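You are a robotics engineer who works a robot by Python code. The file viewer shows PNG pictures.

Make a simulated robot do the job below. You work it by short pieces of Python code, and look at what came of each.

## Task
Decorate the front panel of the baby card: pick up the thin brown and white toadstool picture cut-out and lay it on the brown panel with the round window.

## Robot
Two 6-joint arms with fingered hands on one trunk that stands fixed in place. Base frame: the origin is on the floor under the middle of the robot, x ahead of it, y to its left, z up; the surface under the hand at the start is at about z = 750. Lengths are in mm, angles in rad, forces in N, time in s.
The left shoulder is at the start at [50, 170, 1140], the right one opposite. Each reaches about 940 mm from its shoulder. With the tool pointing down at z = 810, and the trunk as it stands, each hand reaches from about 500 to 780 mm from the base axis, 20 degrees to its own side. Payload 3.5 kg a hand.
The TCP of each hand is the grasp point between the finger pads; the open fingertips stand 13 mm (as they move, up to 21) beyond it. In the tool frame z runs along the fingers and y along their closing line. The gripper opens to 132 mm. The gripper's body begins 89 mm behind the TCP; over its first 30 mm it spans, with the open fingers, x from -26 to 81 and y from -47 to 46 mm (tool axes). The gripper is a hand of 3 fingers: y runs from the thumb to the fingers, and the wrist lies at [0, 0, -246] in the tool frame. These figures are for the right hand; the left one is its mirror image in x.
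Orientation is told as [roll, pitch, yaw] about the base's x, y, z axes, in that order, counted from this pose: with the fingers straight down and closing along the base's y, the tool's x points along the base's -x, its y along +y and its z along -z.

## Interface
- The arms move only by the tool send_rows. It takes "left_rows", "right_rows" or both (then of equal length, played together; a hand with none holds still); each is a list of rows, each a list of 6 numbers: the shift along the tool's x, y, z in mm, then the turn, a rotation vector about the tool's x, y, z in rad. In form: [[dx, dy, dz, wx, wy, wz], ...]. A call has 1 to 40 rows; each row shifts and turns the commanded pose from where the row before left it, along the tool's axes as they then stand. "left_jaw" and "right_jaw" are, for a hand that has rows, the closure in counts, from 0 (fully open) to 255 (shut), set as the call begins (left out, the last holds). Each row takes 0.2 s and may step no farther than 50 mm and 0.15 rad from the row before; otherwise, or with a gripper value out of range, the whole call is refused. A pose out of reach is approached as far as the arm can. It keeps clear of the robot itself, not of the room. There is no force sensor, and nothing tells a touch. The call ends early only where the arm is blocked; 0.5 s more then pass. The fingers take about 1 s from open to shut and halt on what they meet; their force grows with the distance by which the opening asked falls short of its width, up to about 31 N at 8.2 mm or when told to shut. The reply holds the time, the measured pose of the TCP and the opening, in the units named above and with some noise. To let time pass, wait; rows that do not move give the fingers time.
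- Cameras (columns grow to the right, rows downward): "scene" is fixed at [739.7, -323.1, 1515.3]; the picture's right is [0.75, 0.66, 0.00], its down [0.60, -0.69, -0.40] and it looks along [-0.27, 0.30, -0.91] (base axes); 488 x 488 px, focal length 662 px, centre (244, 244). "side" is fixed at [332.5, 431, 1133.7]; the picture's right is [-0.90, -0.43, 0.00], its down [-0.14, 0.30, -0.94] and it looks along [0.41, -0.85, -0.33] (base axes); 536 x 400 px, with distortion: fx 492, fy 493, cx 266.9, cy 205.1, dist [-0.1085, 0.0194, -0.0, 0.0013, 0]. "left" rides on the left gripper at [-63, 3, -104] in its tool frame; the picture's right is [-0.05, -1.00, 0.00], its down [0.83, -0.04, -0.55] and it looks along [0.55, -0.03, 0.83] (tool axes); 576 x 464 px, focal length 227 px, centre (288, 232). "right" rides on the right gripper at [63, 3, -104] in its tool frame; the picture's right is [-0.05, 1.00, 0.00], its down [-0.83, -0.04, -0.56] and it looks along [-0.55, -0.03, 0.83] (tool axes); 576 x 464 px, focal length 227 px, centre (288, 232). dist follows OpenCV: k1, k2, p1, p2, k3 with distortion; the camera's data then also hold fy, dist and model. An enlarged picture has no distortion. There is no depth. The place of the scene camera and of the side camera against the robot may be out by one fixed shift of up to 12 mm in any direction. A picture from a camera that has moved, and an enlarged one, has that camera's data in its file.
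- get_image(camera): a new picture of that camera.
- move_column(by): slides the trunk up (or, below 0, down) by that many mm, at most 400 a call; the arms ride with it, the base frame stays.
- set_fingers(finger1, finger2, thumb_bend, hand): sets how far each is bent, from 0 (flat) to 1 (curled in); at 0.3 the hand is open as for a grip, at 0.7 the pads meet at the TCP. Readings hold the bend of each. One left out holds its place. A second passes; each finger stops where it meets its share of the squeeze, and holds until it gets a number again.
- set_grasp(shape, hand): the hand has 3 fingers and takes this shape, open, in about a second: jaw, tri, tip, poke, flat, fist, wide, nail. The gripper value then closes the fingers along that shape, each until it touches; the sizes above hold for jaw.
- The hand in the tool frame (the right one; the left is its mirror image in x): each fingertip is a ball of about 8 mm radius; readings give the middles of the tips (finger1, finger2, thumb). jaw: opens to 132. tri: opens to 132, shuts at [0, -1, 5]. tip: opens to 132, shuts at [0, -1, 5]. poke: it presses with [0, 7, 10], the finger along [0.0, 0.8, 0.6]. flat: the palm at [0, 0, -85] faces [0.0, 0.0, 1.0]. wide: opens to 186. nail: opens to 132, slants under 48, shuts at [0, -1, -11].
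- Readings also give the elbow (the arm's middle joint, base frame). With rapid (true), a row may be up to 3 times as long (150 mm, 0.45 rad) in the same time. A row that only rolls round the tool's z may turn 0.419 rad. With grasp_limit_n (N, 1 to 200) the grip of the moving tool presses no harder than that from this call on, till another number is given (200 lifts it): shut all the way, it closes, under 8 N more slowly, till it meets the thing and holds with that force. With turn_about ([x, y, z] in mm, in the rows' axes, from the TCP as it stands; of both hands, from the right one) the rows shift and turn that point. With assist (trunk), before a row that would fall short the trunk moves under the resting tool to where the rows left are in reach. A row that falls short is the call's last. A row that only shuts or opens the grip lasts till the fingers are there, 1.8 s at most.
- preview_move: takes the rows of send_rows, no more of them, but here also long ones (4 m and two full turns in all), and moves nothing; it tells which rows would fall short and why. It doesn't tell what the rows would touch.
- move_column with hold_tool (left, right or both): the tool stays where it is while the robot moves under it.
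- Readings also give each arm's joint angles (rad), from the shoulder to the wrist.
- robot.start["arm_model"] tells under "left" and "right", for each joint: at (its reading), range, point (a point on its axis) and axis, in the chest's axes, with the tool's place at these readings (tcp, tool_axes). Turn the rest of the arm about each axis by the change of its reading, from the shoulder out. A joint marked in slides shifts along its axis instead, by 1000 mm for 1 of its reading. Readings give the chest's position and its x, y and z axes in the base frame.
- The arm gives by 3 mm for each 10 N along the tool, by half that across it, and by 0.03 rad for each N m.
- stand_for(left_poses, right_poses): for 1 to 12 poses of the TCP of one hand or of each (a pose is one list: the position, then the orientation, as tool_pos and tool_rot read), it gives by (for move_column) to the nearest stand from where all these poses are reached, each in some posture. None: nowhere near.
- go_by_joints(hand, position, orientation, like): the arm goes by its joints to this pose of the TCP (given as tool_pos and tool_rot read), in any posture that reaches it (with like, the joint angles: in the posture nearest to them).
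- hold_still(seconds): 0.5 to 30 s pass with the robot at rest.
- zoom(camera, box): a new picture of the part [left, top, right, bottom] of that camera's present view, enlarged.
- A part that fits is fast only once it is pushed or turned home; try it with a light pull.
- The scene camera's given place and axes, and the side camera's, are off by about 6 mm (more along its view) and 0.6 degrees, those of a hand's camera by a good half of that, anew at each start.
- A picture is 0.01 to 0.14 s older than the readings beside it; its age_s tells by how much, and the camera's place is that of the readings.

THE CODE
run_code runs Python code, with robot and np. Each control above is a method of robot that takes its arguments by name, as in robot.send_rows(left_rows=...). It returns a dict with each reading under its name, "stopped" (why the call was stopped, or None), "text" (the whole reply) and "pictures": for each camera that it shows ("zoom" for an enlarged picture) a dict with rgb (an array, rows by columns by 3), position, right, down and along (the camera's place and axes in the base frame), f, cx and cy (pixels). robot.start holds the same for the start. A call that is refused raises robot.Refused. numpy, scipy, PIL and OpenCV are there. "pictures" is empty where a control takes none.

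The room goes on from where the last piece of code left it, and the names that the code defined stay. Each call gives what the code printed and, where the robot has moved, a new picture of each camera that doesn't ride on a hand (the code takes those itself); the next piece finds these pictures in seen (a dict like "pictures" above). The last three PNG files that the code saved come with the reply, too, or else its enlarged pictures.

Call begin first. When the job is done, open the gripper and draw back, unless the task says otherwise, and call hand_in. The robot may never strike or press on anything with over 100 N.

Request:
begin()

```text
The code runs in /workdir/runs/start0.
time: 0.0
left_tool_pos: [623.3, 83.7, 927.4]
left_tool_rot: [-0.001, -0.001, 0.0]
left_grip_width: 131.8
left_shape: jaw
left_bend: [0.3, 0.3, 0.3]
left_fingertips: [[-12.2, 74.1, 4.0], [12.0, 75.0, 5.3], [-0.2, -75.3, 4.1]]
left_joint angles: [-0.148, 1.632, 0.0, 0.161, 0.0, -1.632, 1.717]
left_elbow: [526.5, 100.7, 1169.9]
right_tool_pos: [567.9, -354.0, 929.7]
right_tool_rot: [0.0, -0.002, 0.0]
right_grip_width: 131.7
right_shape: jaw
right_bend: [0.3, 0.3, 0.3]
right_fingertips: [[11.5, 74.0, 5.0], [-11.6, 74.6, 4.6], [0.0, -74.8, 3.9]]
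right_joint angles: [0.34, 1.639, 0.0, 0.131, 0.0, -1.639, -1.911]
right_elbow: [471.2, -319.2, 1169.5]
trunk travel left (down, up): [-625.0, 85.0]
chest position: [0.2, -1.8, 1139.2]
chest axes: [[1.0, -0.0002, -0.0002], [0.0002, 1.0, 0.0003], [0.0002, -0.0003, 1.0]]
at 0 s; pictures: scene, side
```

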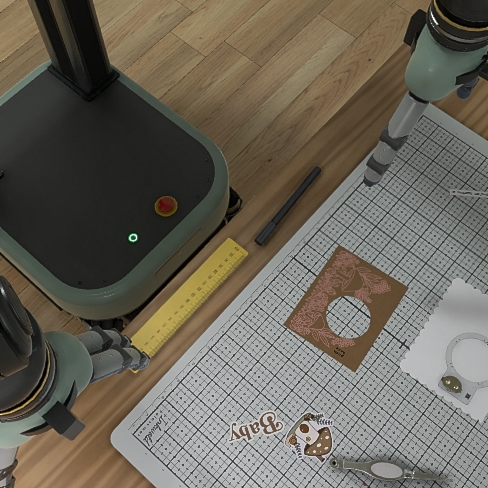

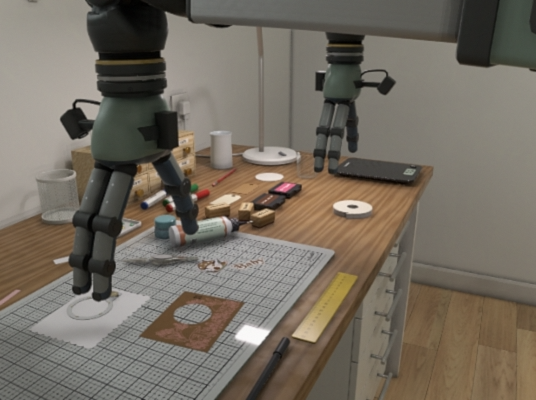

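```python
from PIL import Image
def save(p,name): Image.fromarray(p['rgb']).save(name)
print(robot.start.keys())
print(robot.start['arm_model'])
r=robot.zoom(camera='scene',box=[215,385,365,488]); print(r['text']); save(r['pictures']['zoom'],'a.png')
r=robot.zoom(camera='scene',box=[270,230,420,380]); save(r['pictures']['zoom'],'b.png')
r=robot.zoom(camera='side',box=[110,230,290,360]); save(r['pictures']['zoom'],'c.png')
```

```text
dict_keys(['stopped', 'text', 'time', 'left_tool_pos', 'left_tool_rot', 'left_grip_width', 'left_shape', 'left_bend', 'left_fingertips', 'left_joint angles', 'left_elbow', 'right_tool_pos', 'right_tool_rot', 'right_grip_width', 'right_shape', 'right_bend', 'right_fingertips', 'right_joint angles', 'right_elbow', 'trunk travel left (down, up)', 'chest position', 'chest axes', 'pictures', 'arm_model'])
{'left': {'at': [-0.14783, 1.63258, 0.0, 0.16057, -0.00052, -1.63188, 1.71775], 'range': [[-1.8675, 1.8675], [0.66323, 2.40855], [0.0, 0.0], [0.0, 0.27925], [-2.86234, 2.86234], [-2.00713, 2.00713], [-3.00197, 3.00197]], 'point': [[49.8, 170.3, -129.3], [49.7, 170.3, 0.7], [345.9, 126.3, 19.3], [524.2, 99.7, 30.5], [524.2, 99.7, 30.5], [622.9, 85.0, 36.6], [623.0, 85.0, -28.4]], 'axis': [[-0.0002, 0.0003, 1.0], [-0.1473, -0.9891, 0.0003], [0.0, 0.0, 0.0], [0.9872, -0.147, 0.062], [-0.9872, 0.147, -0.062], [-0.1472, -0.9891, -0.0003], [-0.001, -0.0001, 1.0]], 'slides': [False, False, False, True, False, False, False], 'tcp': [623.1, 85.1, -209.7], 'tool_axes': [[-1.0, 0.0008, -0.001], [0.0008, 1.0, 0.0001], [0.001, 0.0001, -1.0]]}, 'right': {'at': [0.34069, 1.63921, 0.0, 0.1309, 0.0, -1.63939, -1.91114], 'range': [[-1.8675, 1.8675], [0.66323, 2.40855], [0.0, 0.0], [0.0, 0.27925], [-2.86234, 2.86234], [-2.00713, 2.00713], [-3.00197, 3.00197]], 'point':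 [[49.8, -169.7, -129.2], [49.7, -169.7, 0.8], [331.8, -269.7, 21.4], [473.8, -320.0, 31.8], [473.8, -320.0, 31.8], [567.8, -353.3, 38.6], [567.8, -353.3, -26.4]], 'axis': [[0.0002, -0.0003, -1.0], [-0.3341, -0.9425, 0.0002], [0.0, 0.0, 0.0], [0.9403, -0.3333, 0.0687], [0.9403, -0.3333, 0.0687], [-0.3341, -0.9425, 0.0002], [0.0002, -0.0003, -1.0]], 'slides': [False, False, False, True, False, False, False], 'tcp': [567.8, -353.4, -207.7], 'tool_axes': [[-1.0, 0.0003, -0.0002], [0.0003, 1.0, -0.0003], [0.0002, -0.0003, -1.0]]}}
3.25 times; it has an f, cx and cy of its own
at 0 s; pictures: a.png, b.png, c.png
```

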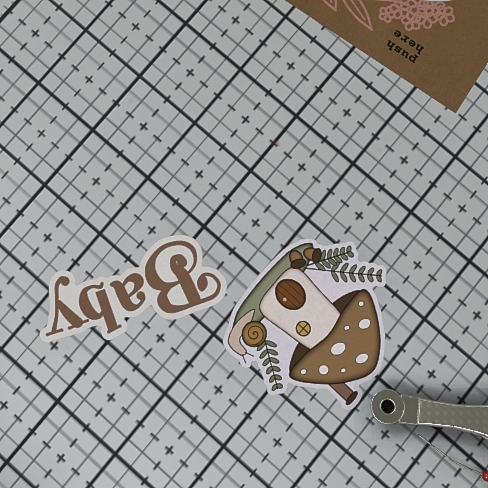

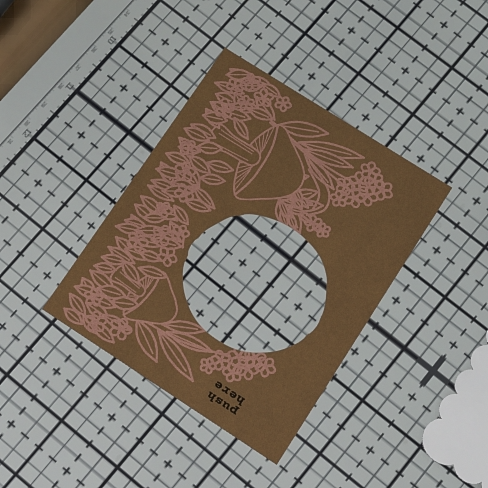

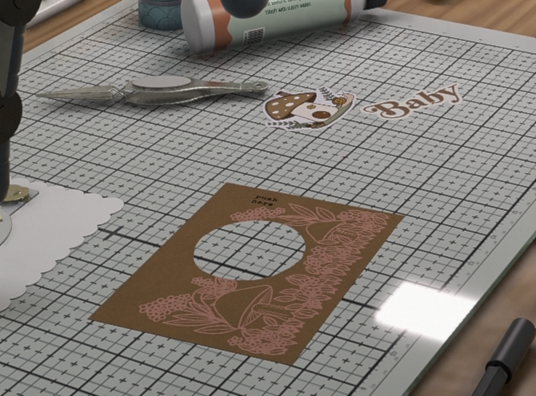

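```python
r=robot.get_image(camera='right'); print(r['text']); pr0=r['pictures']['right']; save(pr0,'a.png')
r=robot.get_image(camera='left'); print(r['text']); pl0=r['pictures']['left']; save(pl0,'b.png')
print({k:v for k,v in pr0.items() if k!='rgb'})
print(r.keys())
```

```text
taken
taken
{'position': array([ 505.8, -351. , 1034. ]), 'right': array([0.0518, 0.9986, 0.    ]), 'down': array([ 0.8298, -0.0431,  0.5564]), 'along': array([ 0.5556, -0.0289, -0.831 ]), 'f': 226.7, 'cx': 288.0, 'cy': 232.0, 'age_s': 0.03}
dict_keys(['stopped', 'text', 'taken', 'pictures'])
at 0 s; pictures: a.png, b.png
```

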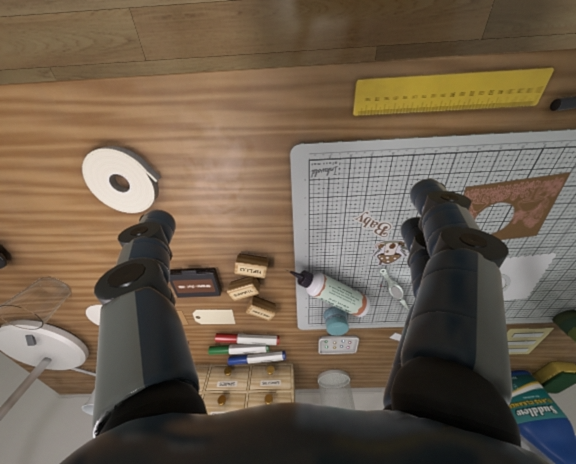

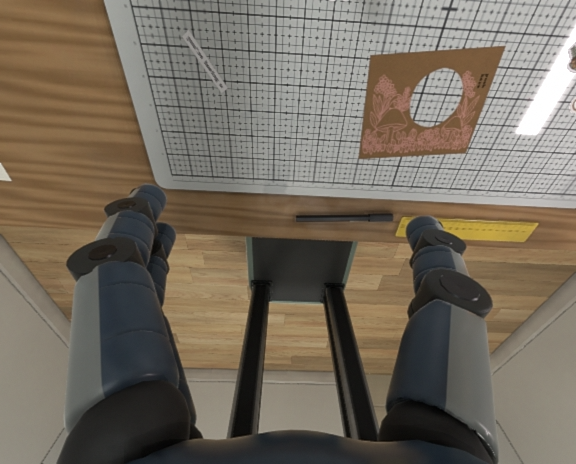

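```python
def ray(p,u,v):
    d=np.array(p['along'])+np.array(p['right'])*(u-p['cx'])/p['f']+np.array(p['down'])*(v-p['cy'])/p.get('fy',p['f'])
    return np.array(p['position'],float),d/np.linalg.norm(d)
def onz(p,u,v,z=750):
    o,d=ray(p,u,v); return o+d*(z-o[2])/d[2]
def proj(p,X):
    d=np.array(X,float)-p['position']; z=d@p['along']
    return np.array([p['cx']+p['f']*(d@p['right'])/z,p['cy']+p.get('fy',p['f'])*(d@p['down'])/z])
def tri(obs):
    A=np.zeros((3,3));b=np.zeros(3)
    for p,u,v in obs:
        o,d=ray(p,u,v);M=np.eye(3)-np.outer(d,d);A+=M;b+=M@o
    return np.linalg.solve(A,b)
S=robot.start['pictures']['scene']
print({k:v for k,v in S.items() if k!='rgb'})
for n,(u,v) in dict(toad=(309,437),baby=(256,428),tw0=(334,463),tw1=(450,480),c1=(339,245),c2=(409,287),c3=(356,372),c4=(284,325),hole=(348,317)).items():
    print(n,onz(S,u,v).round(1))
print(onz(pr0,390,251))
r=robot.zoom(camera='side',box=[180,245,270,290]); zs=r['pictures']['zoom']; save(zs,'a.png'); print(r['text'],zs['rgb'].shape)
r=robot.zoom(camera='scene',box=[270,400,352,482]); zc=r['pictures']['zoom']; save(zc,'b.png')
r=robot.zoom(camera='right',box=[345,200,441,296]); save(r['pictures']['zoom'],'c.png')
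```

```text
{'position': array([ 739.7, -323.1, 1515.3]), 'right': array([0.7527, 0.6584, 0.    ]), 'down': array([ 0.602 , -0.6883, -0.4048]), 'along': array([-0.2665,  0.3047, -0.9144]), 'f': 662.3, 'cx': 244.0, 'cy': 244.0, 'age_s': 0.034}
toad [ 726.9 -198.   750. ]
baby [ 675.9 -229.6  750. ]
tw0 [ 765.1 -201.5  750. ]
tw1 [ 871.4 -132.1  750. ]
c1 [607.9   9.9 750. ]
c2 [707.2  21.9 750. ]
c3 [ 722.1 -104.9  750. ]
c4 [ 622.7 -116.4  750. ]
hole [674.3 -58.  750. ]
[ 740.58878954 -200.0900752   750.        ]
5.92 times; it has an f, cx and cy of its own (396, 536, 3)
at 0 s; pictures: a.png, b.png, c.png
```

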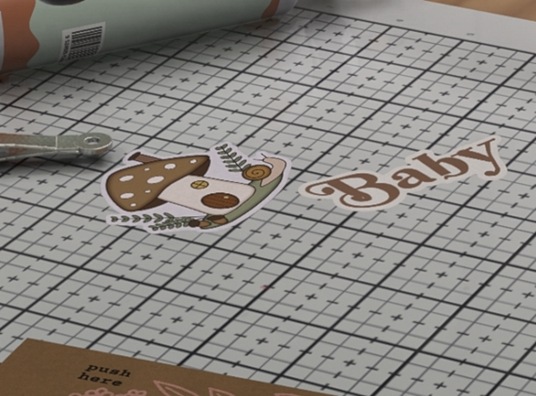

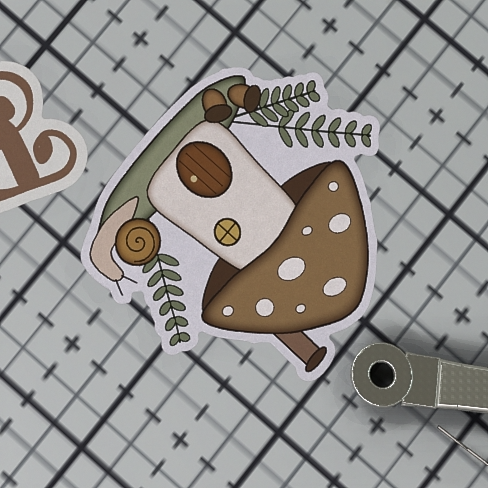

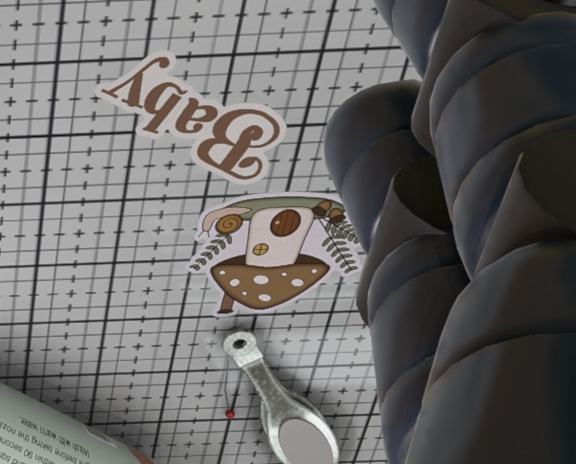

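```python
from scipy.spatial.transform import Rotation as Rot
R0=np.diag([-1.,1,-1])
def RM(rpy): return Rot.from_euler('xyz',rpy).as_matrix()@R0
def RPY(R): return Rot.from_matrix(R@R0).as_euler('xyz')
cmd={'right':[np.array([567.9,-353.8,930.]),RM([0,0,0])],'left':[np.array([623.2,84.,928.]),RM([0,0,0])]}
last={}
def mkrows(p0,Ra,p1,Rb,step=30,rstep=0.12,n=None):
    p1=np.array(p1,float)
    rv=Rot.from_matrix(Ra.T@Rb).as_rotvec()
    if n is None: n=max(1,int(np.ceil(np.linalg.norm(p1-p0)/step)),int(np.ceil(np.linalg.norm(rv)/rstep)))
    rows=[];R=Ra.copy()
    for i in range(n):
        rows.append([float(x) for x in list(R.T@((p1-p0)/n))+list(rv/n)])
        R=R@Rot.from_rotvec(rv/n).as_matrix()
    return rows
def show(r,h):
    print(h,'t',r['time'],'pos',r[h+'_tool_pos'],'rot',r[h+'_tool_rot'],'w',r[h+'_grip_width'],'tips',r[h+'_fingertips'],'stopped',r['stopped'])
def go(h,p=None,R=None,step=30,rstep=0.12,jaw=None,quiet=False,n=None,**kw):
    p0,Ra=cmd[h]
    if p is None:p=p0
    if R is None:R=Ra
    R=np.array(R,float)
    if R.shape==(3,):R=RM(R)
    rows=mkrows(p0,Ra,p,R,step,rstep,n)
    for i in range(0,len(rows),40):
        a={h+'_rows':rows[i:i+40]}
        if jaw is not None:a[h+'_jaw']=int(jaw)
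        r=robot.send_rows(**a,**kw)
        if r['stopped']:
            print('STOPPED',r['text']); cmd[h]=[np.array(r[h+'_tool_pos']),RM(r[h+'_tool_rot'])]; last.update(r); return r
    cmd[h]=[np.array(p,float),R]; last.update(r)
    if not quiet: show(r,h)
    return r
def pic(c,name=None):
    p=robot.get_image(camera=c)['pictures'][c]
    if name: save(p,name)
    return p
def zoomat(c,X,half,name=None,base=None):
    p=base or pic(c)
    H,W=p['rgb'].shape[:2]
    u,v=proj(p,X); hw=half; hh=half*H/W
    u=min(max(u,hw),W-hw); v=min(max(v,hh),H-hh)
    z=robot.zoom(camera=c,box=[int(round(x)) for x in (u-hw,v-hh,u+hw,v+hh)])['pictures']['zoom']
    if name: save(z,name)
    return z
print(robot.preview_move(right_rows=mkrows(*cmd['right'],[700,-200,860],RM([0,0,0])))['text'])
r=go('right',[700,-200,860]); print(r['text'])
p1=pic('right','a.png'); z1=zoomat('right',[733,-198,750],60,'b.png')
```

```text
every row is in reach
right fingertips at the last pose, as now bent (base frame): [[688.0, -126.0, 856.0], [712.0, -126.0, 856.0], [700.0, -275.0, 857.0]]
right t 2.9 pos [701.4, -198.8, 861.4] rot [0.0, -0.002, 0.0] w 131.7 tips [[11.5, 74.0, 5.0], [-11.6, 74.6, 4.6], [0.0, -74.8, 3.9]] stopped None
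time: 2.9
left_tool_pos: [623.6, 83.6, 927.5]
left_tool_rot: [-0.001, -0.001, 0.0]
left_grip_width: 131.8
left_shape: jaw
left_bend: [0.3, 0.3, 0.3]
left_fingertips: [[-12.2, 74.1, 4.0], [12.0, 75.0, 5.3], [-0.2, -75.3, 4.1]]
left_joint angles: [-0.148, 1.634, 0.0, 0.161, 0.0, -1.632, 1.719]
left_elbow: [523.4, 97.6, 1168.6]
right_tool_pos: [701.4, -198.8, 861.4]
right_tool_rot: [0.0, -0.002, 0.0]
right_grip_width: 131.7
right_shape: jaw
right_bend: [0.3, 0.3, 0.3]
right_fingertips: [[11.5, 74.0, 5.0], [-11.6, 74.6, 4.6], [0.0, -74.8, 3.9]]
right_joint angles: [0.045, 1.522, 0.0, 0.232, 0.0, -1.522, -1.614]
right_elbow: [600.0, -195.6, 1115.7]
right joints allow a turn about the tool's z of: [4.538, -1.396]
trunk travel left (down, up): [-625.0, 85.0]
chest position: [0.3, -1.6, 1139.2]
chest axes: [[1.0, 0.0, -0.0004], [0.0, 1.0, 0.0001], [0.0004, -0.0001, 1.0]]
at 3 s; pictures: scene, side, a.png, b.png
```

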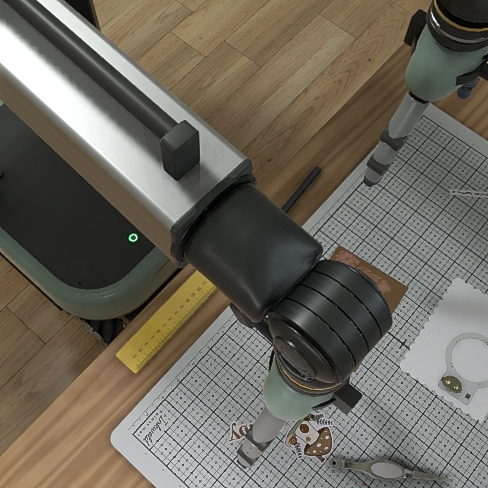

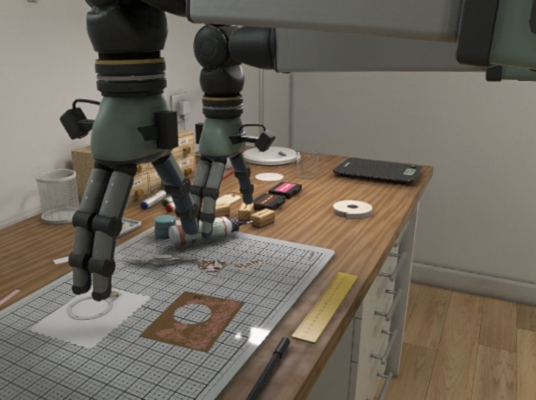

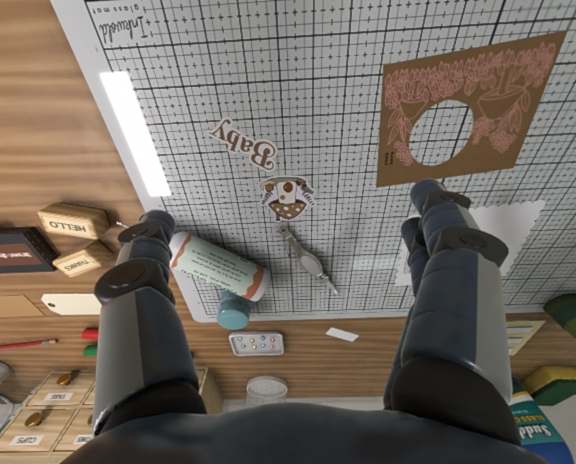

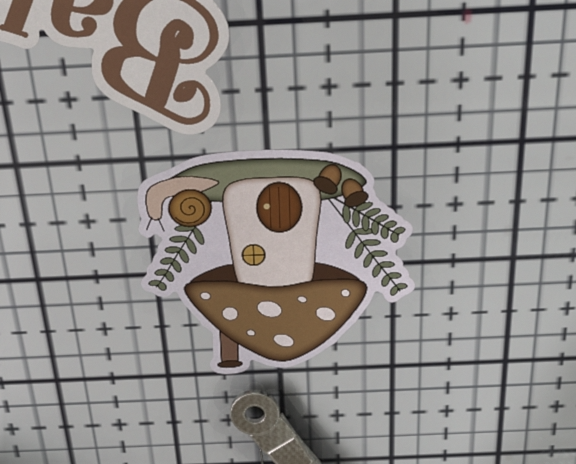

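```python
views=[('p1',p1,z1)]
r=go('right',[700,-200,805]); p2=pic('right'); z2=zoomat('right',[733,-198,750],60,'a.png',p2); views.append(('p2',p2,z2))
r=go('right',[640,-200,820]); p3=pic('right','b.png'); z3=zoomat('right',[733,-198,750],48,'c.png',p3); views.append(('p3',p3,z3))
for n,p,z in views: print(n,{k:(np.round(v,3).tolist() if k!='rgb' else v.shape) for k,v in z.items()})
```

```text
right t 3.9 pos [701.5, -199.2, 806.4] rot [0.0, -0.002, 0.0] w 131.7 tips [[11.5, 74.0, 5.0], [-11.6, 74.6, 4.6], [0.0, -74.8, 3.9]] stopped None
right t 5.0 pos [639.5, -200.5, 819.5] rot [0.0, -0.002, 0.0] w 131.7 tips [[11.5, 74.0, 5.0], [-11.6, 74.6, 4.6], [0.0, -74.8, 3.9]] stopped None
p1 {'position': [638.7, -195.6, 963.3], 'right': [0.052, 0.999, 0.0], 'down': [0.831, -0.043, 0.555], 'along': [0.554, -0.028, -0.832], 'f': 1084.4, 'cx': 278.4, 'cy': 420.9, 'age_s': 0.039, 'rgb': (464, 576, 3)}
p2 {'position': [638.2, -195.3, 907.8], 'right': [0.054, 0.998, 0.0], 'down': [0.831, -0.045, 0.555], 'along': [0.554, -0.03, -0.832], 'f': 1084.4, 'cx': 273.6, 'cy': 282.2, 'age_s': 0.047, 'rgb': (464, 576, 3)}
p3 {'position': [578.9, -198.4, 923.5], 'right': [0.052, 0.999, 0.001], 'down': [0.83, -0.043, 0.556], 'along': [0.555, -0.028, -0.831], 'f': 1348.6, 'cx': 240.4, 'cy': 47.6, 'age_s': 0.044, 'rgb': (464, 576, 3)}
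at 5 s; pictures: scene, side, a.png, b.png, c.png
```

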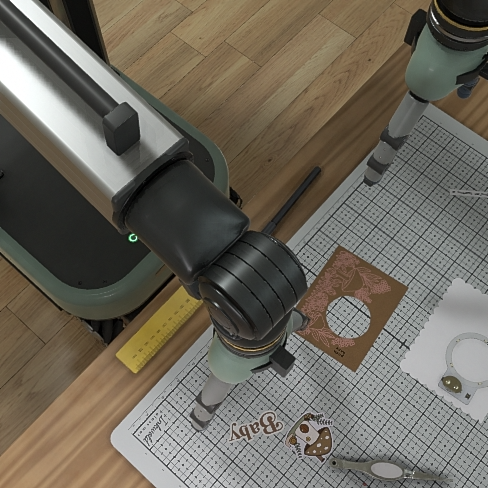

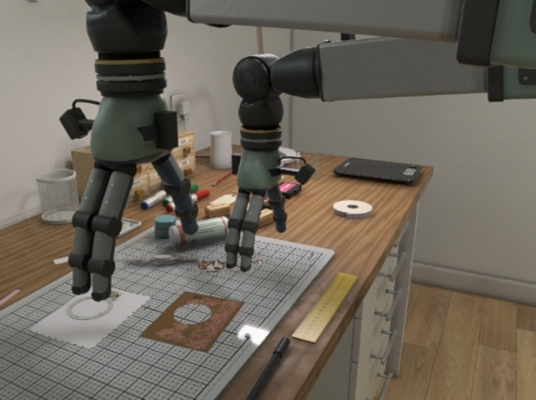

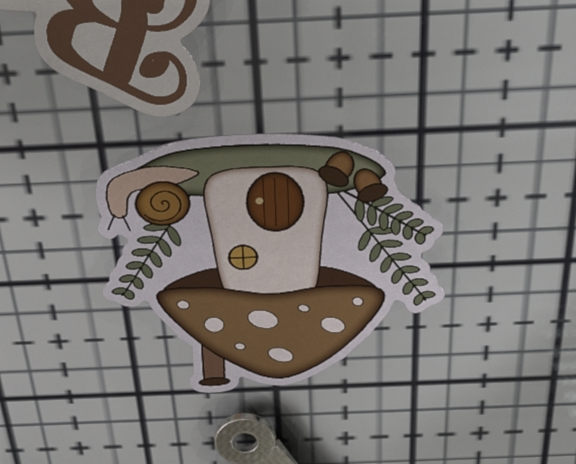

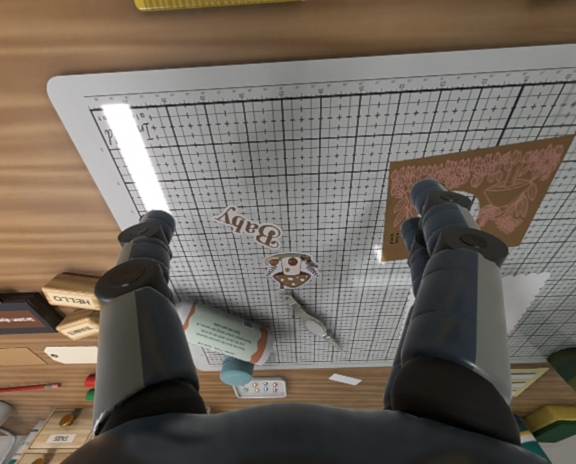

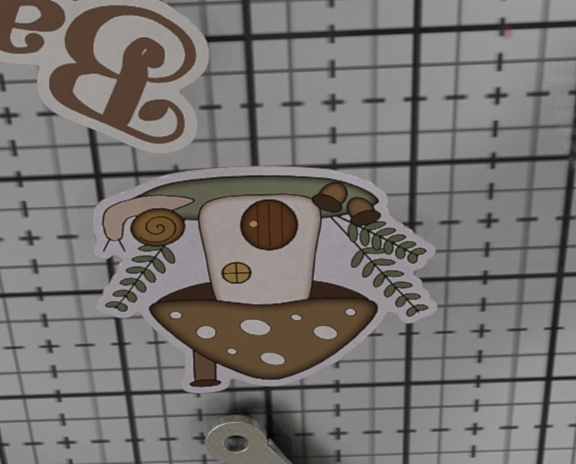

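```python
import cv2
print(tri([(z1,253.5,254.5),(z2,242.5,257),(z3,236,272.5)]))
print(tri([(z1,266.5,206),(z2,259,201),(z3,253,224)]))
print(tri([(z1,253.5,254.5),(z3,236,272.5)]),tri([(z2,242.5,257),(z3,236,272.5)]))
print('with scene',tri([(z1,253.5,254.5),(z2,242.5,257),(z3,236,272.5),(zc,227.5,232)]),onz(zc,227.5,232))
def ortho(p,x0,x1,y0,y1,z=750,s=4):
    # image: up = +x, right = -y
    xs=np.arange(x1,x0,-1/s); ys=np.arange(y1,y0,-1/s)
    X,Y=np.meshgrid(xs,ys,indexing='ij')
    d=np.stack([X,Y,np.full_like(X,z)],-1)-p['position']
    zz=d@p['along']
    u=p['cx']+p['f']*(d@p['right'])/zz; v=p['cy']+p.get('fy',p['f'])*(d@p['down'])/zz
    return cv2.remap(p['rgb'],(u-0.5).astype('f4'),(v-0.5).astype('f4'),cv2.INTER_CUBIC)
def grid(im,x0,x1,y0,y1,s,st=10):
    im=im.copy()
    for x in np.arange(np.ceil(x0/st)*st,x1,st):
        v=int((x1-x)*s); cv2.line(im,(0,v),(10,v),(255,0,0),1); cv2.putText(im,str(int(x)),(12,v+4),0,0.4,(255,0,0),1)
    for y in np.arange(np.ceil(y0/st)*st,y1,st):
        u=int((y1-y)*s); cv2.line(im,(u,0),(u,10),(255,0,0),1); cv2.putText(im,str(int(y)),(u-15,22),0,0.4,(255,0,0),1)
    return im
def omap(p,x0,x1,y0,y1,z=750,s=4,st=10,name=None):
    im=grid(ortho(p,x0,x1,y0,y1,z,s),x0,x1,y0,y1,s,st)
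    if name: Image.fromarray(im).save(name)
    return im
omap(z2,690,780,-245,-150,750,8,10,'a.png')
omap(S,480,900,-420,60,750,2,50,'b.png');
```

```text
[ 733.28025297 -206.01631579  758.4844567 ]
[ 722.77881928 -202.70325445  758.67716444]
[ 733.75293128 -206.31809708  758.47233924] [ 730.11118001 -205.99606213  762.25186208]
with scene [ 728.11525062 -204.91668405  766.31042655] [ 727.63628936 -200.25190339  750.        ]
at 5 s; pictures: a.png, b.png
```

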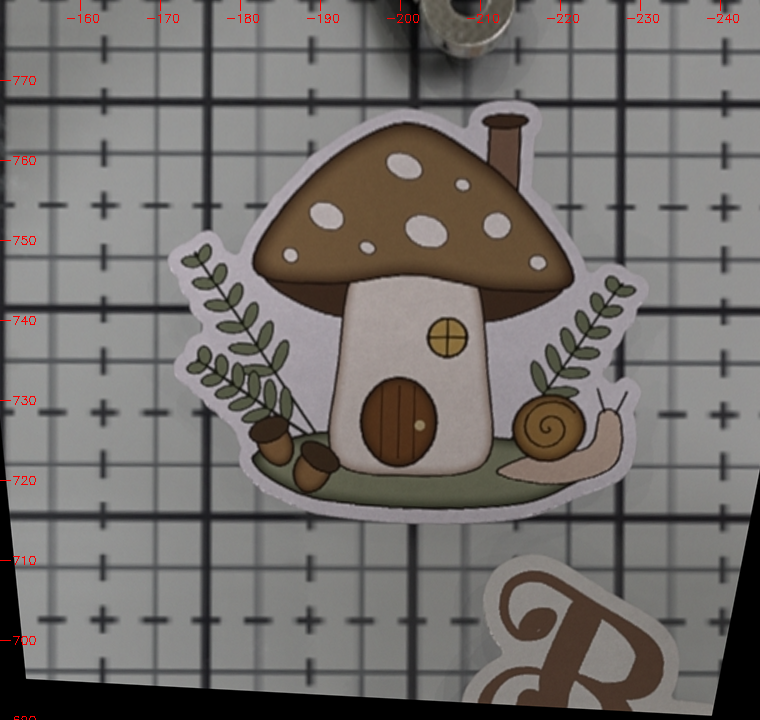

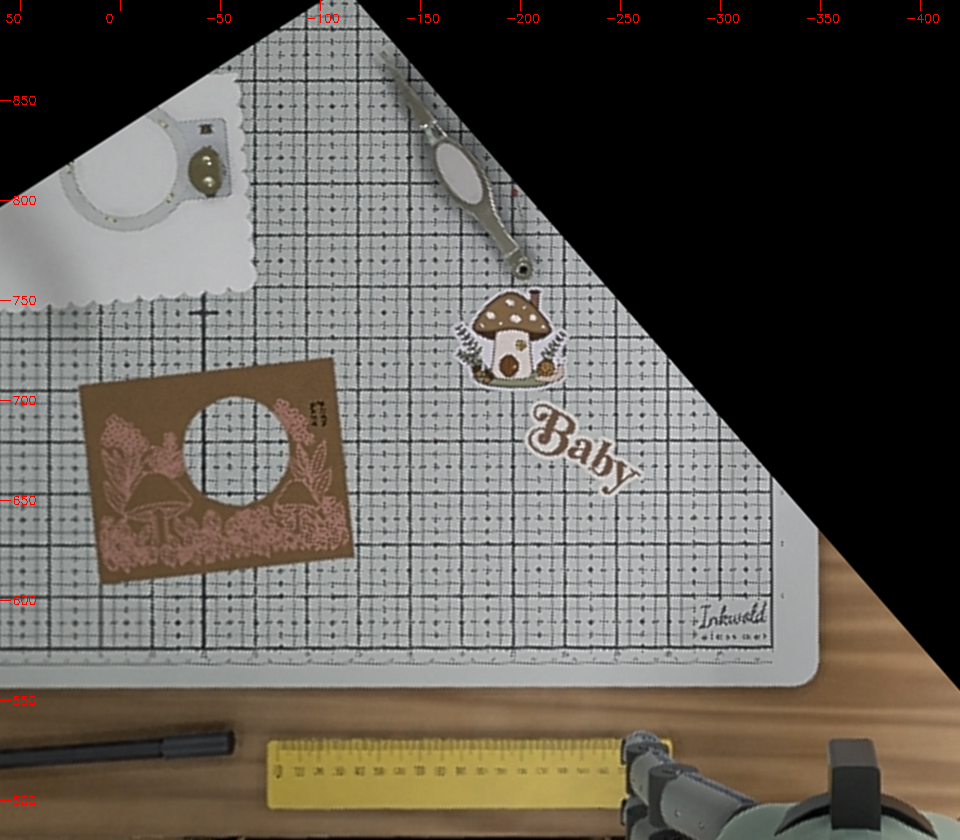

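```python
r=go('right',[660,-200,830])
r=robot.set_grasp(shape='nail',hand='right'); show(r,'right')
for j in (60,100,130,160,190,220,255):
    r=go('right',jaw=j,n=3,quiet=True); print(j,r['right_grip_width'],r['right_fingertips'],r['right_bend'])
r=go('right',jaw=150,n=4)
p=pic('right','a.png')
z=robot.zoom(camera='side',box=[200,170,320,270])['pictures']['zoom']; save(z,'b.png')
z=robot.zoom(camera='right',box=[200,150,380,300])['pictures']['zoom']; save(z,'c.png')
```

```text
right t 5.7 pos [662.2, -201.6, 831.2] rot [0.0, 0.0, 0.0] w 131.7 tips [[11.5, 74.0, 5.0], [-11.6, 74.6, 4.6], [0.0, -74.8, 3.9]] stopped None
right t 6.6 pos [662.2, -201.7, 831.3] rot [0.0, -0.002, 0.0] w 131.7 tips [[11.5, 74.0, 5.0], [-11.6, 74.6, 4.6], [0.0, -74.8, 3.9]] stopped None
60 96.6 [[12.6, 55.9, 5.2], [-12.5, 57.0, 5.4], [-0.2, -58.9, 4.7]] [0.4, 0.4, 0.41]
100 78.8 [[12.7, 47.9, 4.6], [-12.0, 47.9, 5.3], [-0.3, -49.2, 3.4]] [0.46, 0.46, 0.46]
130 65.3 [[12.0, 40.0, 0.9], [-11.9, 40.2, 0.7], [-0.8, -40.0, 0.5]] [0.52, 0.52, 0.44]
160 49.8 [[11.7, 32.5, -9.7], [-12.1, 32.0, -10.2], [0.5, -34.5, -10.8]] [0.58, 0.58, 0.42]
190 32.1 [[12.1, 23.7, -10.4], [-12.0, 24.3, -10.6], [0.1, -26.7, -12.7]] [0.65, 0.65, 0.48]
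220 17.2 [[11.9, 17.2, -10.9], [-11.3, 17.0, -10.5], [-0.2, -19.2, -12.7]] [0.7, 0.7, 0.54]
255 0.0 [[11.6, 1.1, -13.4], [-11.2, 1.5, -13.3], [0.0, -2.8, -14.3]] [0.78, 0.78, 0.89]
right t 19.2 pos [662.2, -201.7, 831.3] rot [0.0, -0.002, 0.0] w 53.4 tips [[12.0, 35.1, -7.0], [-12.2, 34.5, -7.3], [0.2, -35.3, -6.9]] stopped None
at 19 s; pictures: scene, side, a.png, b.png, c.png
```

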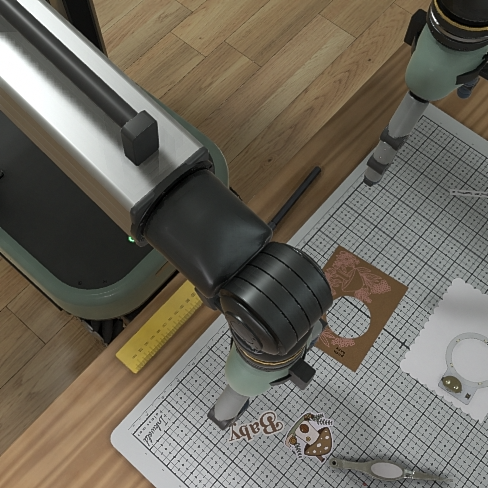

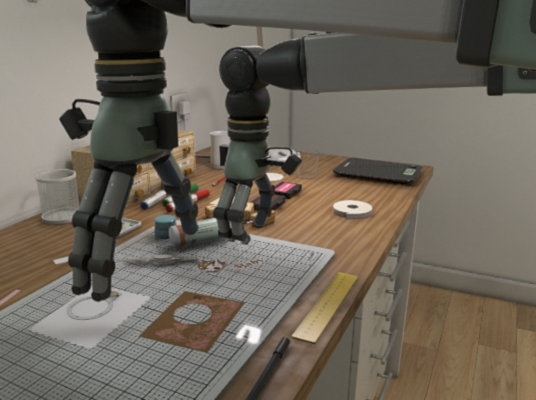

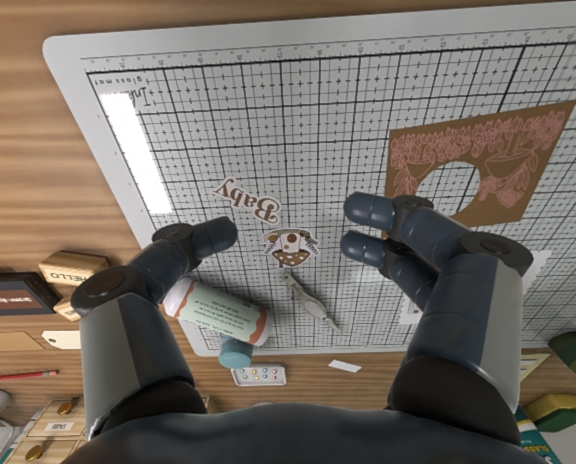

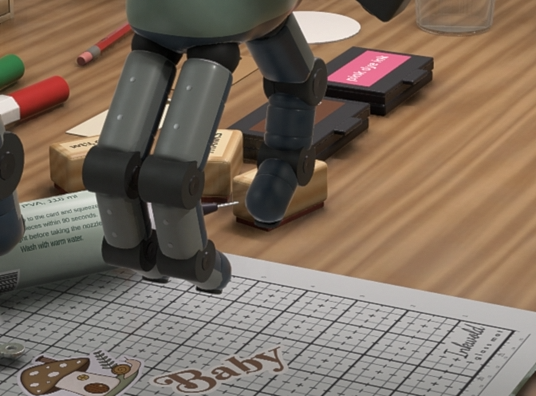

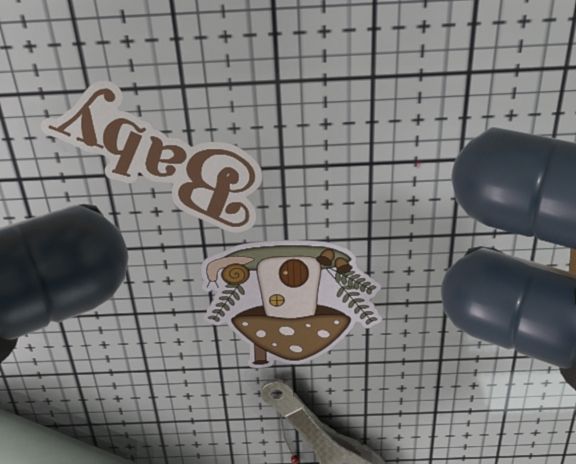

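```python
def Rz(a): return Rot.from_euler('z',a).as_matrix()
def Rx(a): return Rot.from_euler('x',a).as_matrix()
def Ry(a): return Rot.from_euler('y',a).as_matrix()
RLobs=Rx(-np.pi/4)@Rz(np.pi/2)@R0
print(RLobs.round(2))
print(robot.preview_move(right_rows=mkrows(*cmd['right'],[660,-200,860],RM([0,0,-np.pi/2])))['text'])
print(robot.preview_move(left_rows=mkrows(*cmd['left'],[660,-70,850],RLobs))['text'])
```

```text
[[-0.   -1.    0.  ]
 [-0.71  0.   -0.71]
 [ 0.71 -0.   -0.71]]
every row is in reach
right fingertips at the last pose, as now bent (base frame): [[695.0, -188.0, 867.0], [695.0, -212.0, 867.0], [624.0, -200.0, 867.0]]
left hand would fall short: row 15 (row 15: joint 6 at its end (1 is at the shoulder); short by 10.0 mm and 0.087 rad; another posture of the arm reaches the last pose; with assist the robot looks for a place from which the rows are in reach)
left fingertips at the last pose, as now bent (base frame): [[586.0, -64.0, 839.0], [586.0, -81.0, 856.0], [735.0, -72.0, 849.0]]
at 19 s; pictures: scene, side
```

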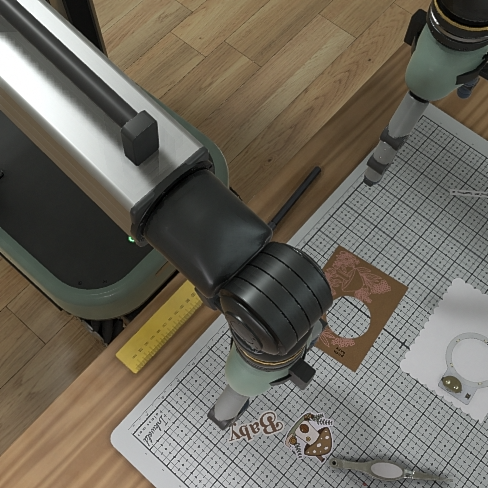

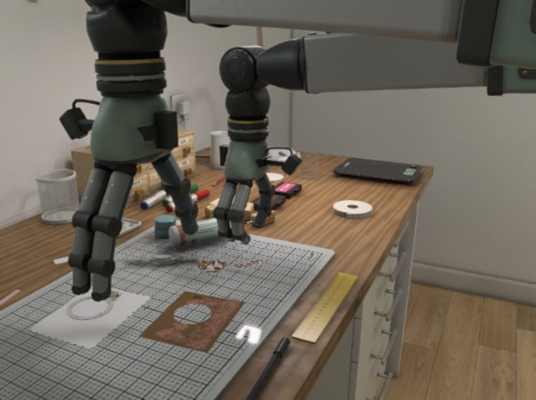

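```python
RLobs=Rz(np.radians(65))@Ry(np.radians(45))@R0
print(RLobs.round(2))
t=robot.preview_move(left_rows=mkrows(*cmd['left'],[680,-60,860],RLobs))['text']; print(t)
if 'every row' in t:
    r=go('right',[640,-200,880],[0,0,np.radians(-110)],jaw=160)
    r=go('left',[680,-60,860],RLobs)
    p=pic('left','a.png'); z=zoomat('left',[640,-200,888],65,'b.png',p)
```

```text
[[-0.3  -0.91 -0.3 ]
 [-0.64  0.42 -0.64]
 [ 0.71  0.   -0.71]]
left hand would fall short: row 10, 11, 12 (row 10: joint 3 at its end (1 is at the shoulder); short by 15.0 mm and 0.105 rad; no clear posture reaches the last pose from here; it does with the tool turned by [-0.157, -0.332, 0.367] rad about the base axes; with assist the robot looks for a place from which the rows are in reach)
left fingertips at the last pose, as now bent (base frame): [[615.0, -23.0, 849.0], [608.0, -39.0, 866.0], [747.0, -94.0, 859.0]]
at 19 s; pictures: scene, side
```

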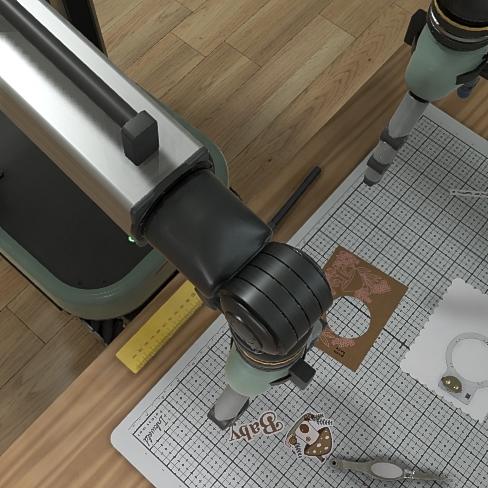

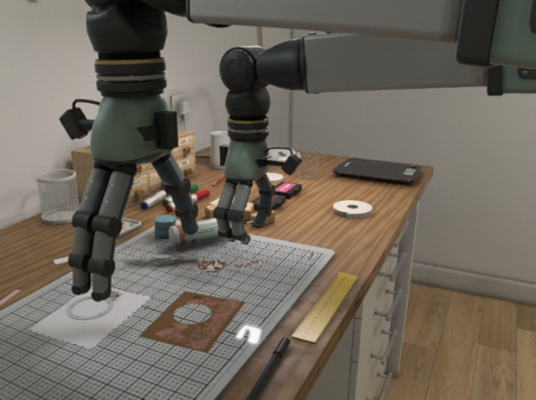

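```python
RLobs=Rx(np.radians(-45))@Rz(np.radians(70))@R0
print(RLobs.round(2))
t=robot.preview_move(left_rows=mkrows(*cmd['left'],[640,-60,860],RLobs))['text']; print(t)
if 'every row' in t:
    r=go('right',[620,-200,880],[0,0,np.radians(-95)],jaw=160)
    r=go('left',[640,-60,860],RLobs)
    p=pic('left','a.png'); z=zoomat('left',[620,-200,888],65,'b.png',p)
```

```text
[[-0.34 -0.94  0.  ]
 [-0.66  0.24 -0.71]
 [ 0.66 -0.24 -0.71]]
every row is in reach
left fingertips at the last pose, as now bent (base frame): [[575.0, -37.0, 832.0], [566.0, -53.0, 848.0], [711.0, -80.0, 877.0]]
right t 22.6 pos [620.8, -201.0, 881.4] rot [0.002, 0.0, -1.658] w 49.5 tips [[12.1, 32.9, -10.3], [-11.9, 32.9, -9.7], [0.5, -34.3, -11.3]] stopped None
left t 26.0 pos [640.8, -59.5, 860.7] rot [-0.326, 0.726, 1.101] w 131.8 tips [[-12.2, 74.1, 4.0], [12.0, 75.0, 5.3], [-0.2, -75.3, 4.1]] stopped None
at 26 s; pictures: scene, side, a.png, b.png
```

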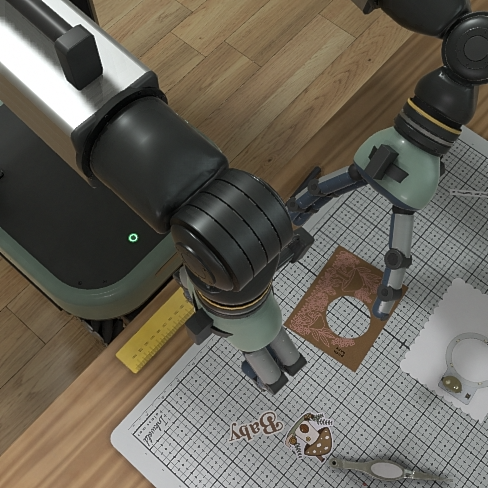

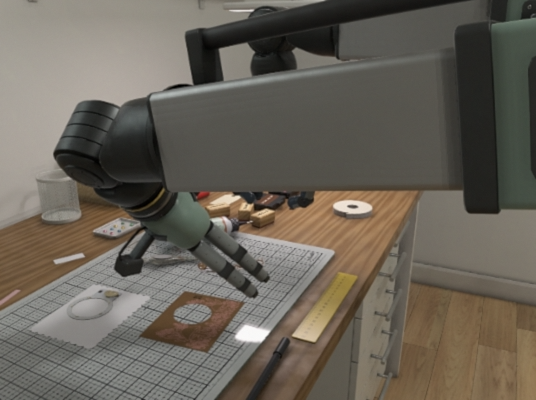

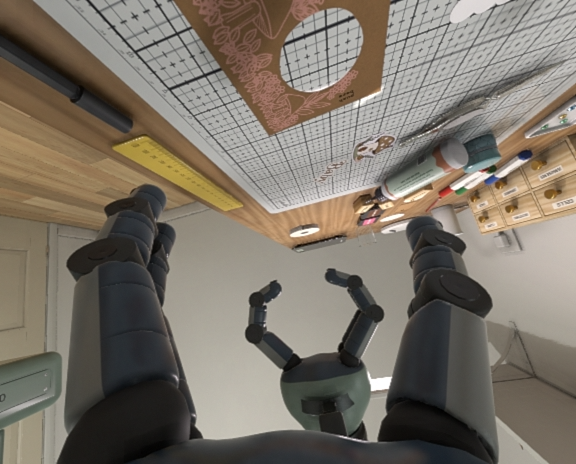

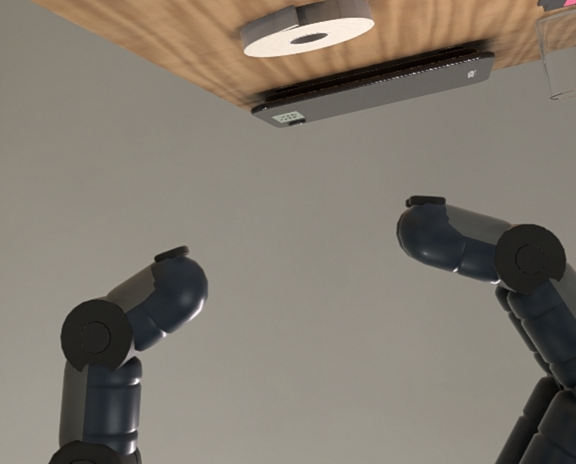

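```python
def planeview(p,O,eu,ev,u0,u1,v0,v1,s=8,st=10):
    us=np.arange(u0,u1,1/s); vs=np.arange(v0,v1,1/s)
    V,U=np.meshgrid(vs,us,indexing='ij')
    d=np.array(O)+U[...,None]*eu+V[...,None]*ev-p['position']
    zz=d@p['along']
    u=p['cx']+p['f']*(d@p['right'])/zz; v=p['cy']+p.get('fy',p['f'])*(d@p['down'])/zz
    im=cv2.remap(p['rgb'],(u-0.5).astype('f4'),(v-0.5).astype('f4'),cv2.INTER_CUBIC)
    for a in np.arange(np.ceil(u0/st)*st,u1,st):
        x=int((a-u0)*s); cv2.line(im,(x,0),(x,8),(255,0,0),1); cv2.putText(im,str(int(a)),(x-10,20),0,0.4,(255,0,0),1)
    for a in np.arange(np.ceil(v0/st)*st,v1,st):
        y=int((a-v0)*s); cv2.line(im,(0,y),(8,y),(255,0,0),1); cv2.putText(im,str(int(a)),(10,y+4),0,0.4,(255,0,0),1)
    return im
ims=[]
for j in (140,150,160,175):
    r=go('right',jaw=j,n=4)
    z=zoomat('left',[620,-200,888],60)
    R=RM(r['right_tool_rot']);O=np.array(r['right_tool_pos'])
    im=planeview(z,O,R[:,1],R[:,2],-60,60,-25,10,8)
    ims.append(np.clip(im.astype(float)*1.6,0,255).astype('u1'))
Image.fromarray(np.vstack(ims)).save('a.png')
```

```text
right t 27.4 pos [620.9, -200.9, 881.5] rot [0.002, 0.0, -1.658] w 59.4 tips [[12.2, 37.7, -3.1], [-12.3, 37.7, -2.2], [-0.1, -38.1, -3.8]] stopped None
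right t 28.8 pos [620.9, -200.9, 881.5] rot [0.002, 0.0, -1.658] w 53.3 tips [[12.2, 35.7, -6.0], [-12.0, 35.8, -6.4], [1.3, -35.6, -7.4]] stopped None
right t 30.2 pos [620.8, -200.9, 881.5] rot [0.002, 0.0, -1.658] w 49.8 tips [[12.1, 33.2, -9.1], [-12.3, 32.6, -9.3], [0.3, -34.8, -10.2]] stopped None
right t 31.4 pos [620.8, -200.9, 881.5] rot [0.002, 0.0, -1.658] w 40.3 tips [[12.3, 29.4, -11.2], [-11.6, 28.0, -10.7], [0.5, -29.5, -11.8]] stopped None
at 31 s; pictures: scene, side, a.png
```

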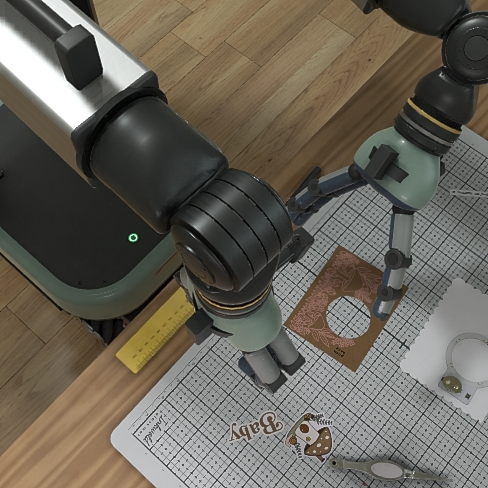

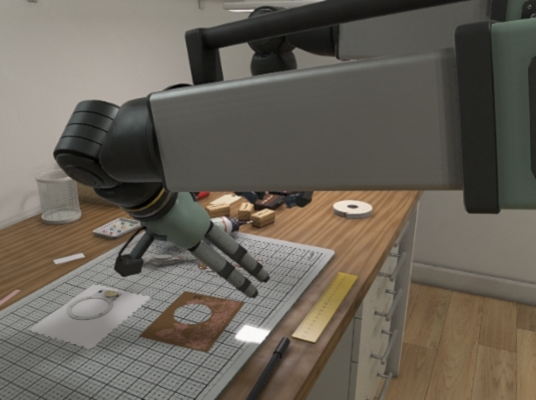

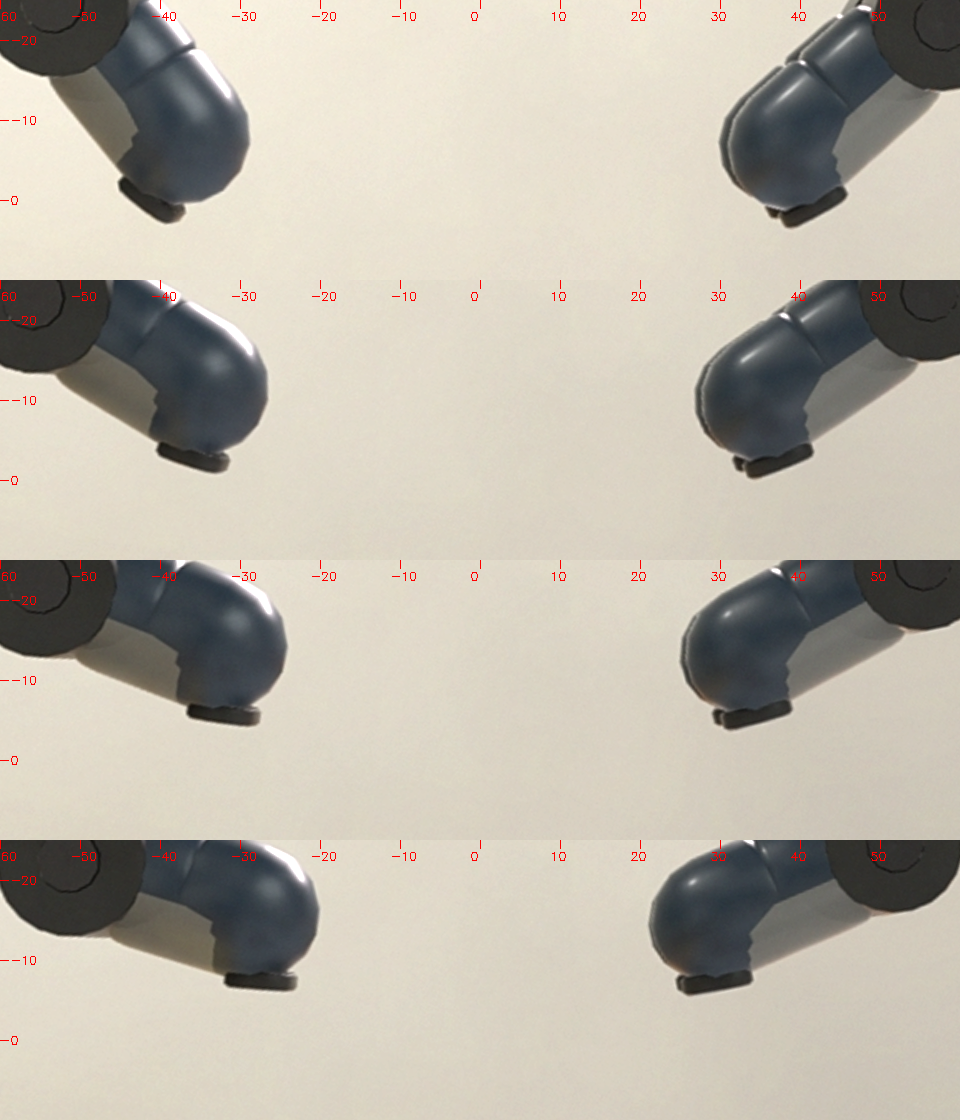

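```python
r=go('left',[640,40,880])
r=robot.set_grasp(shape='jaw',hand='right')
def snap(X,half=60,name=None):
    p=pic('right'); z=zoomat('right',X,half,name,p); return z
Xc=[735,-201,755]
cal=[z1,z2,z3]
for pos,yaw in (([720,-180,850],-90),([720,-215,815],-90),([700,-190,830],-45),([715,-200,830],35),([725,-230,850],68),([715,-190,810],68)):
    if pos[2]<840: 
        r=go('right',[pos[0],pos[1],850],[0,0,np.radians(yaw)],jaw=60,quiet=True)
    r=go('right',pos,[0,0,np.radians(yaw)],jaw=60)
    robot.hold_still(seconds=0.5)
    cal.append(snap(Xc))
p=pic('right','a.png')
ims=[omap(z,690,780,-245,-155,755,3,20) for z in cal]
Image.fromarray(np.vstack([np.hstack(ims[i:i+3]) for i in (0,3,6)])).save('b.png')
```

```text
left t 32.9 pos [640.3, 40.3, 882.7] rot [-0.324, 0.726, 1.099] w 131.8 tips [[-12.2, 74.1, 4.0], [12.0, 75.0, 5.3], [-0.2, -75.3, 4.1]] stopped None
right t 35.2 pos [720.4, -180.2, 851.6] rot [-0.007, -0.002, -1.573] w 96.9 tips [[10.4, 55.0, 6.3], [-12.1, 54.7, 5.3], [-0.5, -56.1, 5.8]] stopped None
right t 37.5 pos [721.1, -216.5, 815.2] rot [-0.007, -0.001, -1.574] w 99.5 tips [[11.6, 58.1, 4.4], [-12.5, 58.5, 4.7], [0.3, -58.4, 5.2]] stopped None
right t 40.8 pos [699.4, -189.7, 830.2] rot [0.0, 0.001, -0.785] w 99.5 tips [[11.6, 58.1, 4.4], [-12.5, 58.5, 4.7], [0.3, -58.4, 5.2]] stopped None
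right t 45.2 pos [714.4, -201.2, 831.7] rot [0.002, 0.005, 0.606] w 99.5 tips [[11.6, 58.1, 4.4], [-12.5, 58.5, 4.7], [0.3, -58.4, 5.2]] stopped None
right t 47.4 pos [725.8, -231.1, 851.2] rot [-0.001, 0.001, 1.186] w 99.5 tips [[11.6, 58.1, 4.4], [-12.5, 58.5, 4.7], [0.3, -58.4, 5.2]] stopped None
right t 49.8 pos [714.3, -190.4, 811.2] rot [-0.001, 0.001, 1.186] w 99.5 tips [[11.6, 58.1, 4.4], [-12.5, 58.5, 4.7], [0.3, -58.4, 5.2]] stopped None
at 50 s; pictures: scene, side, a.png, b.png
```

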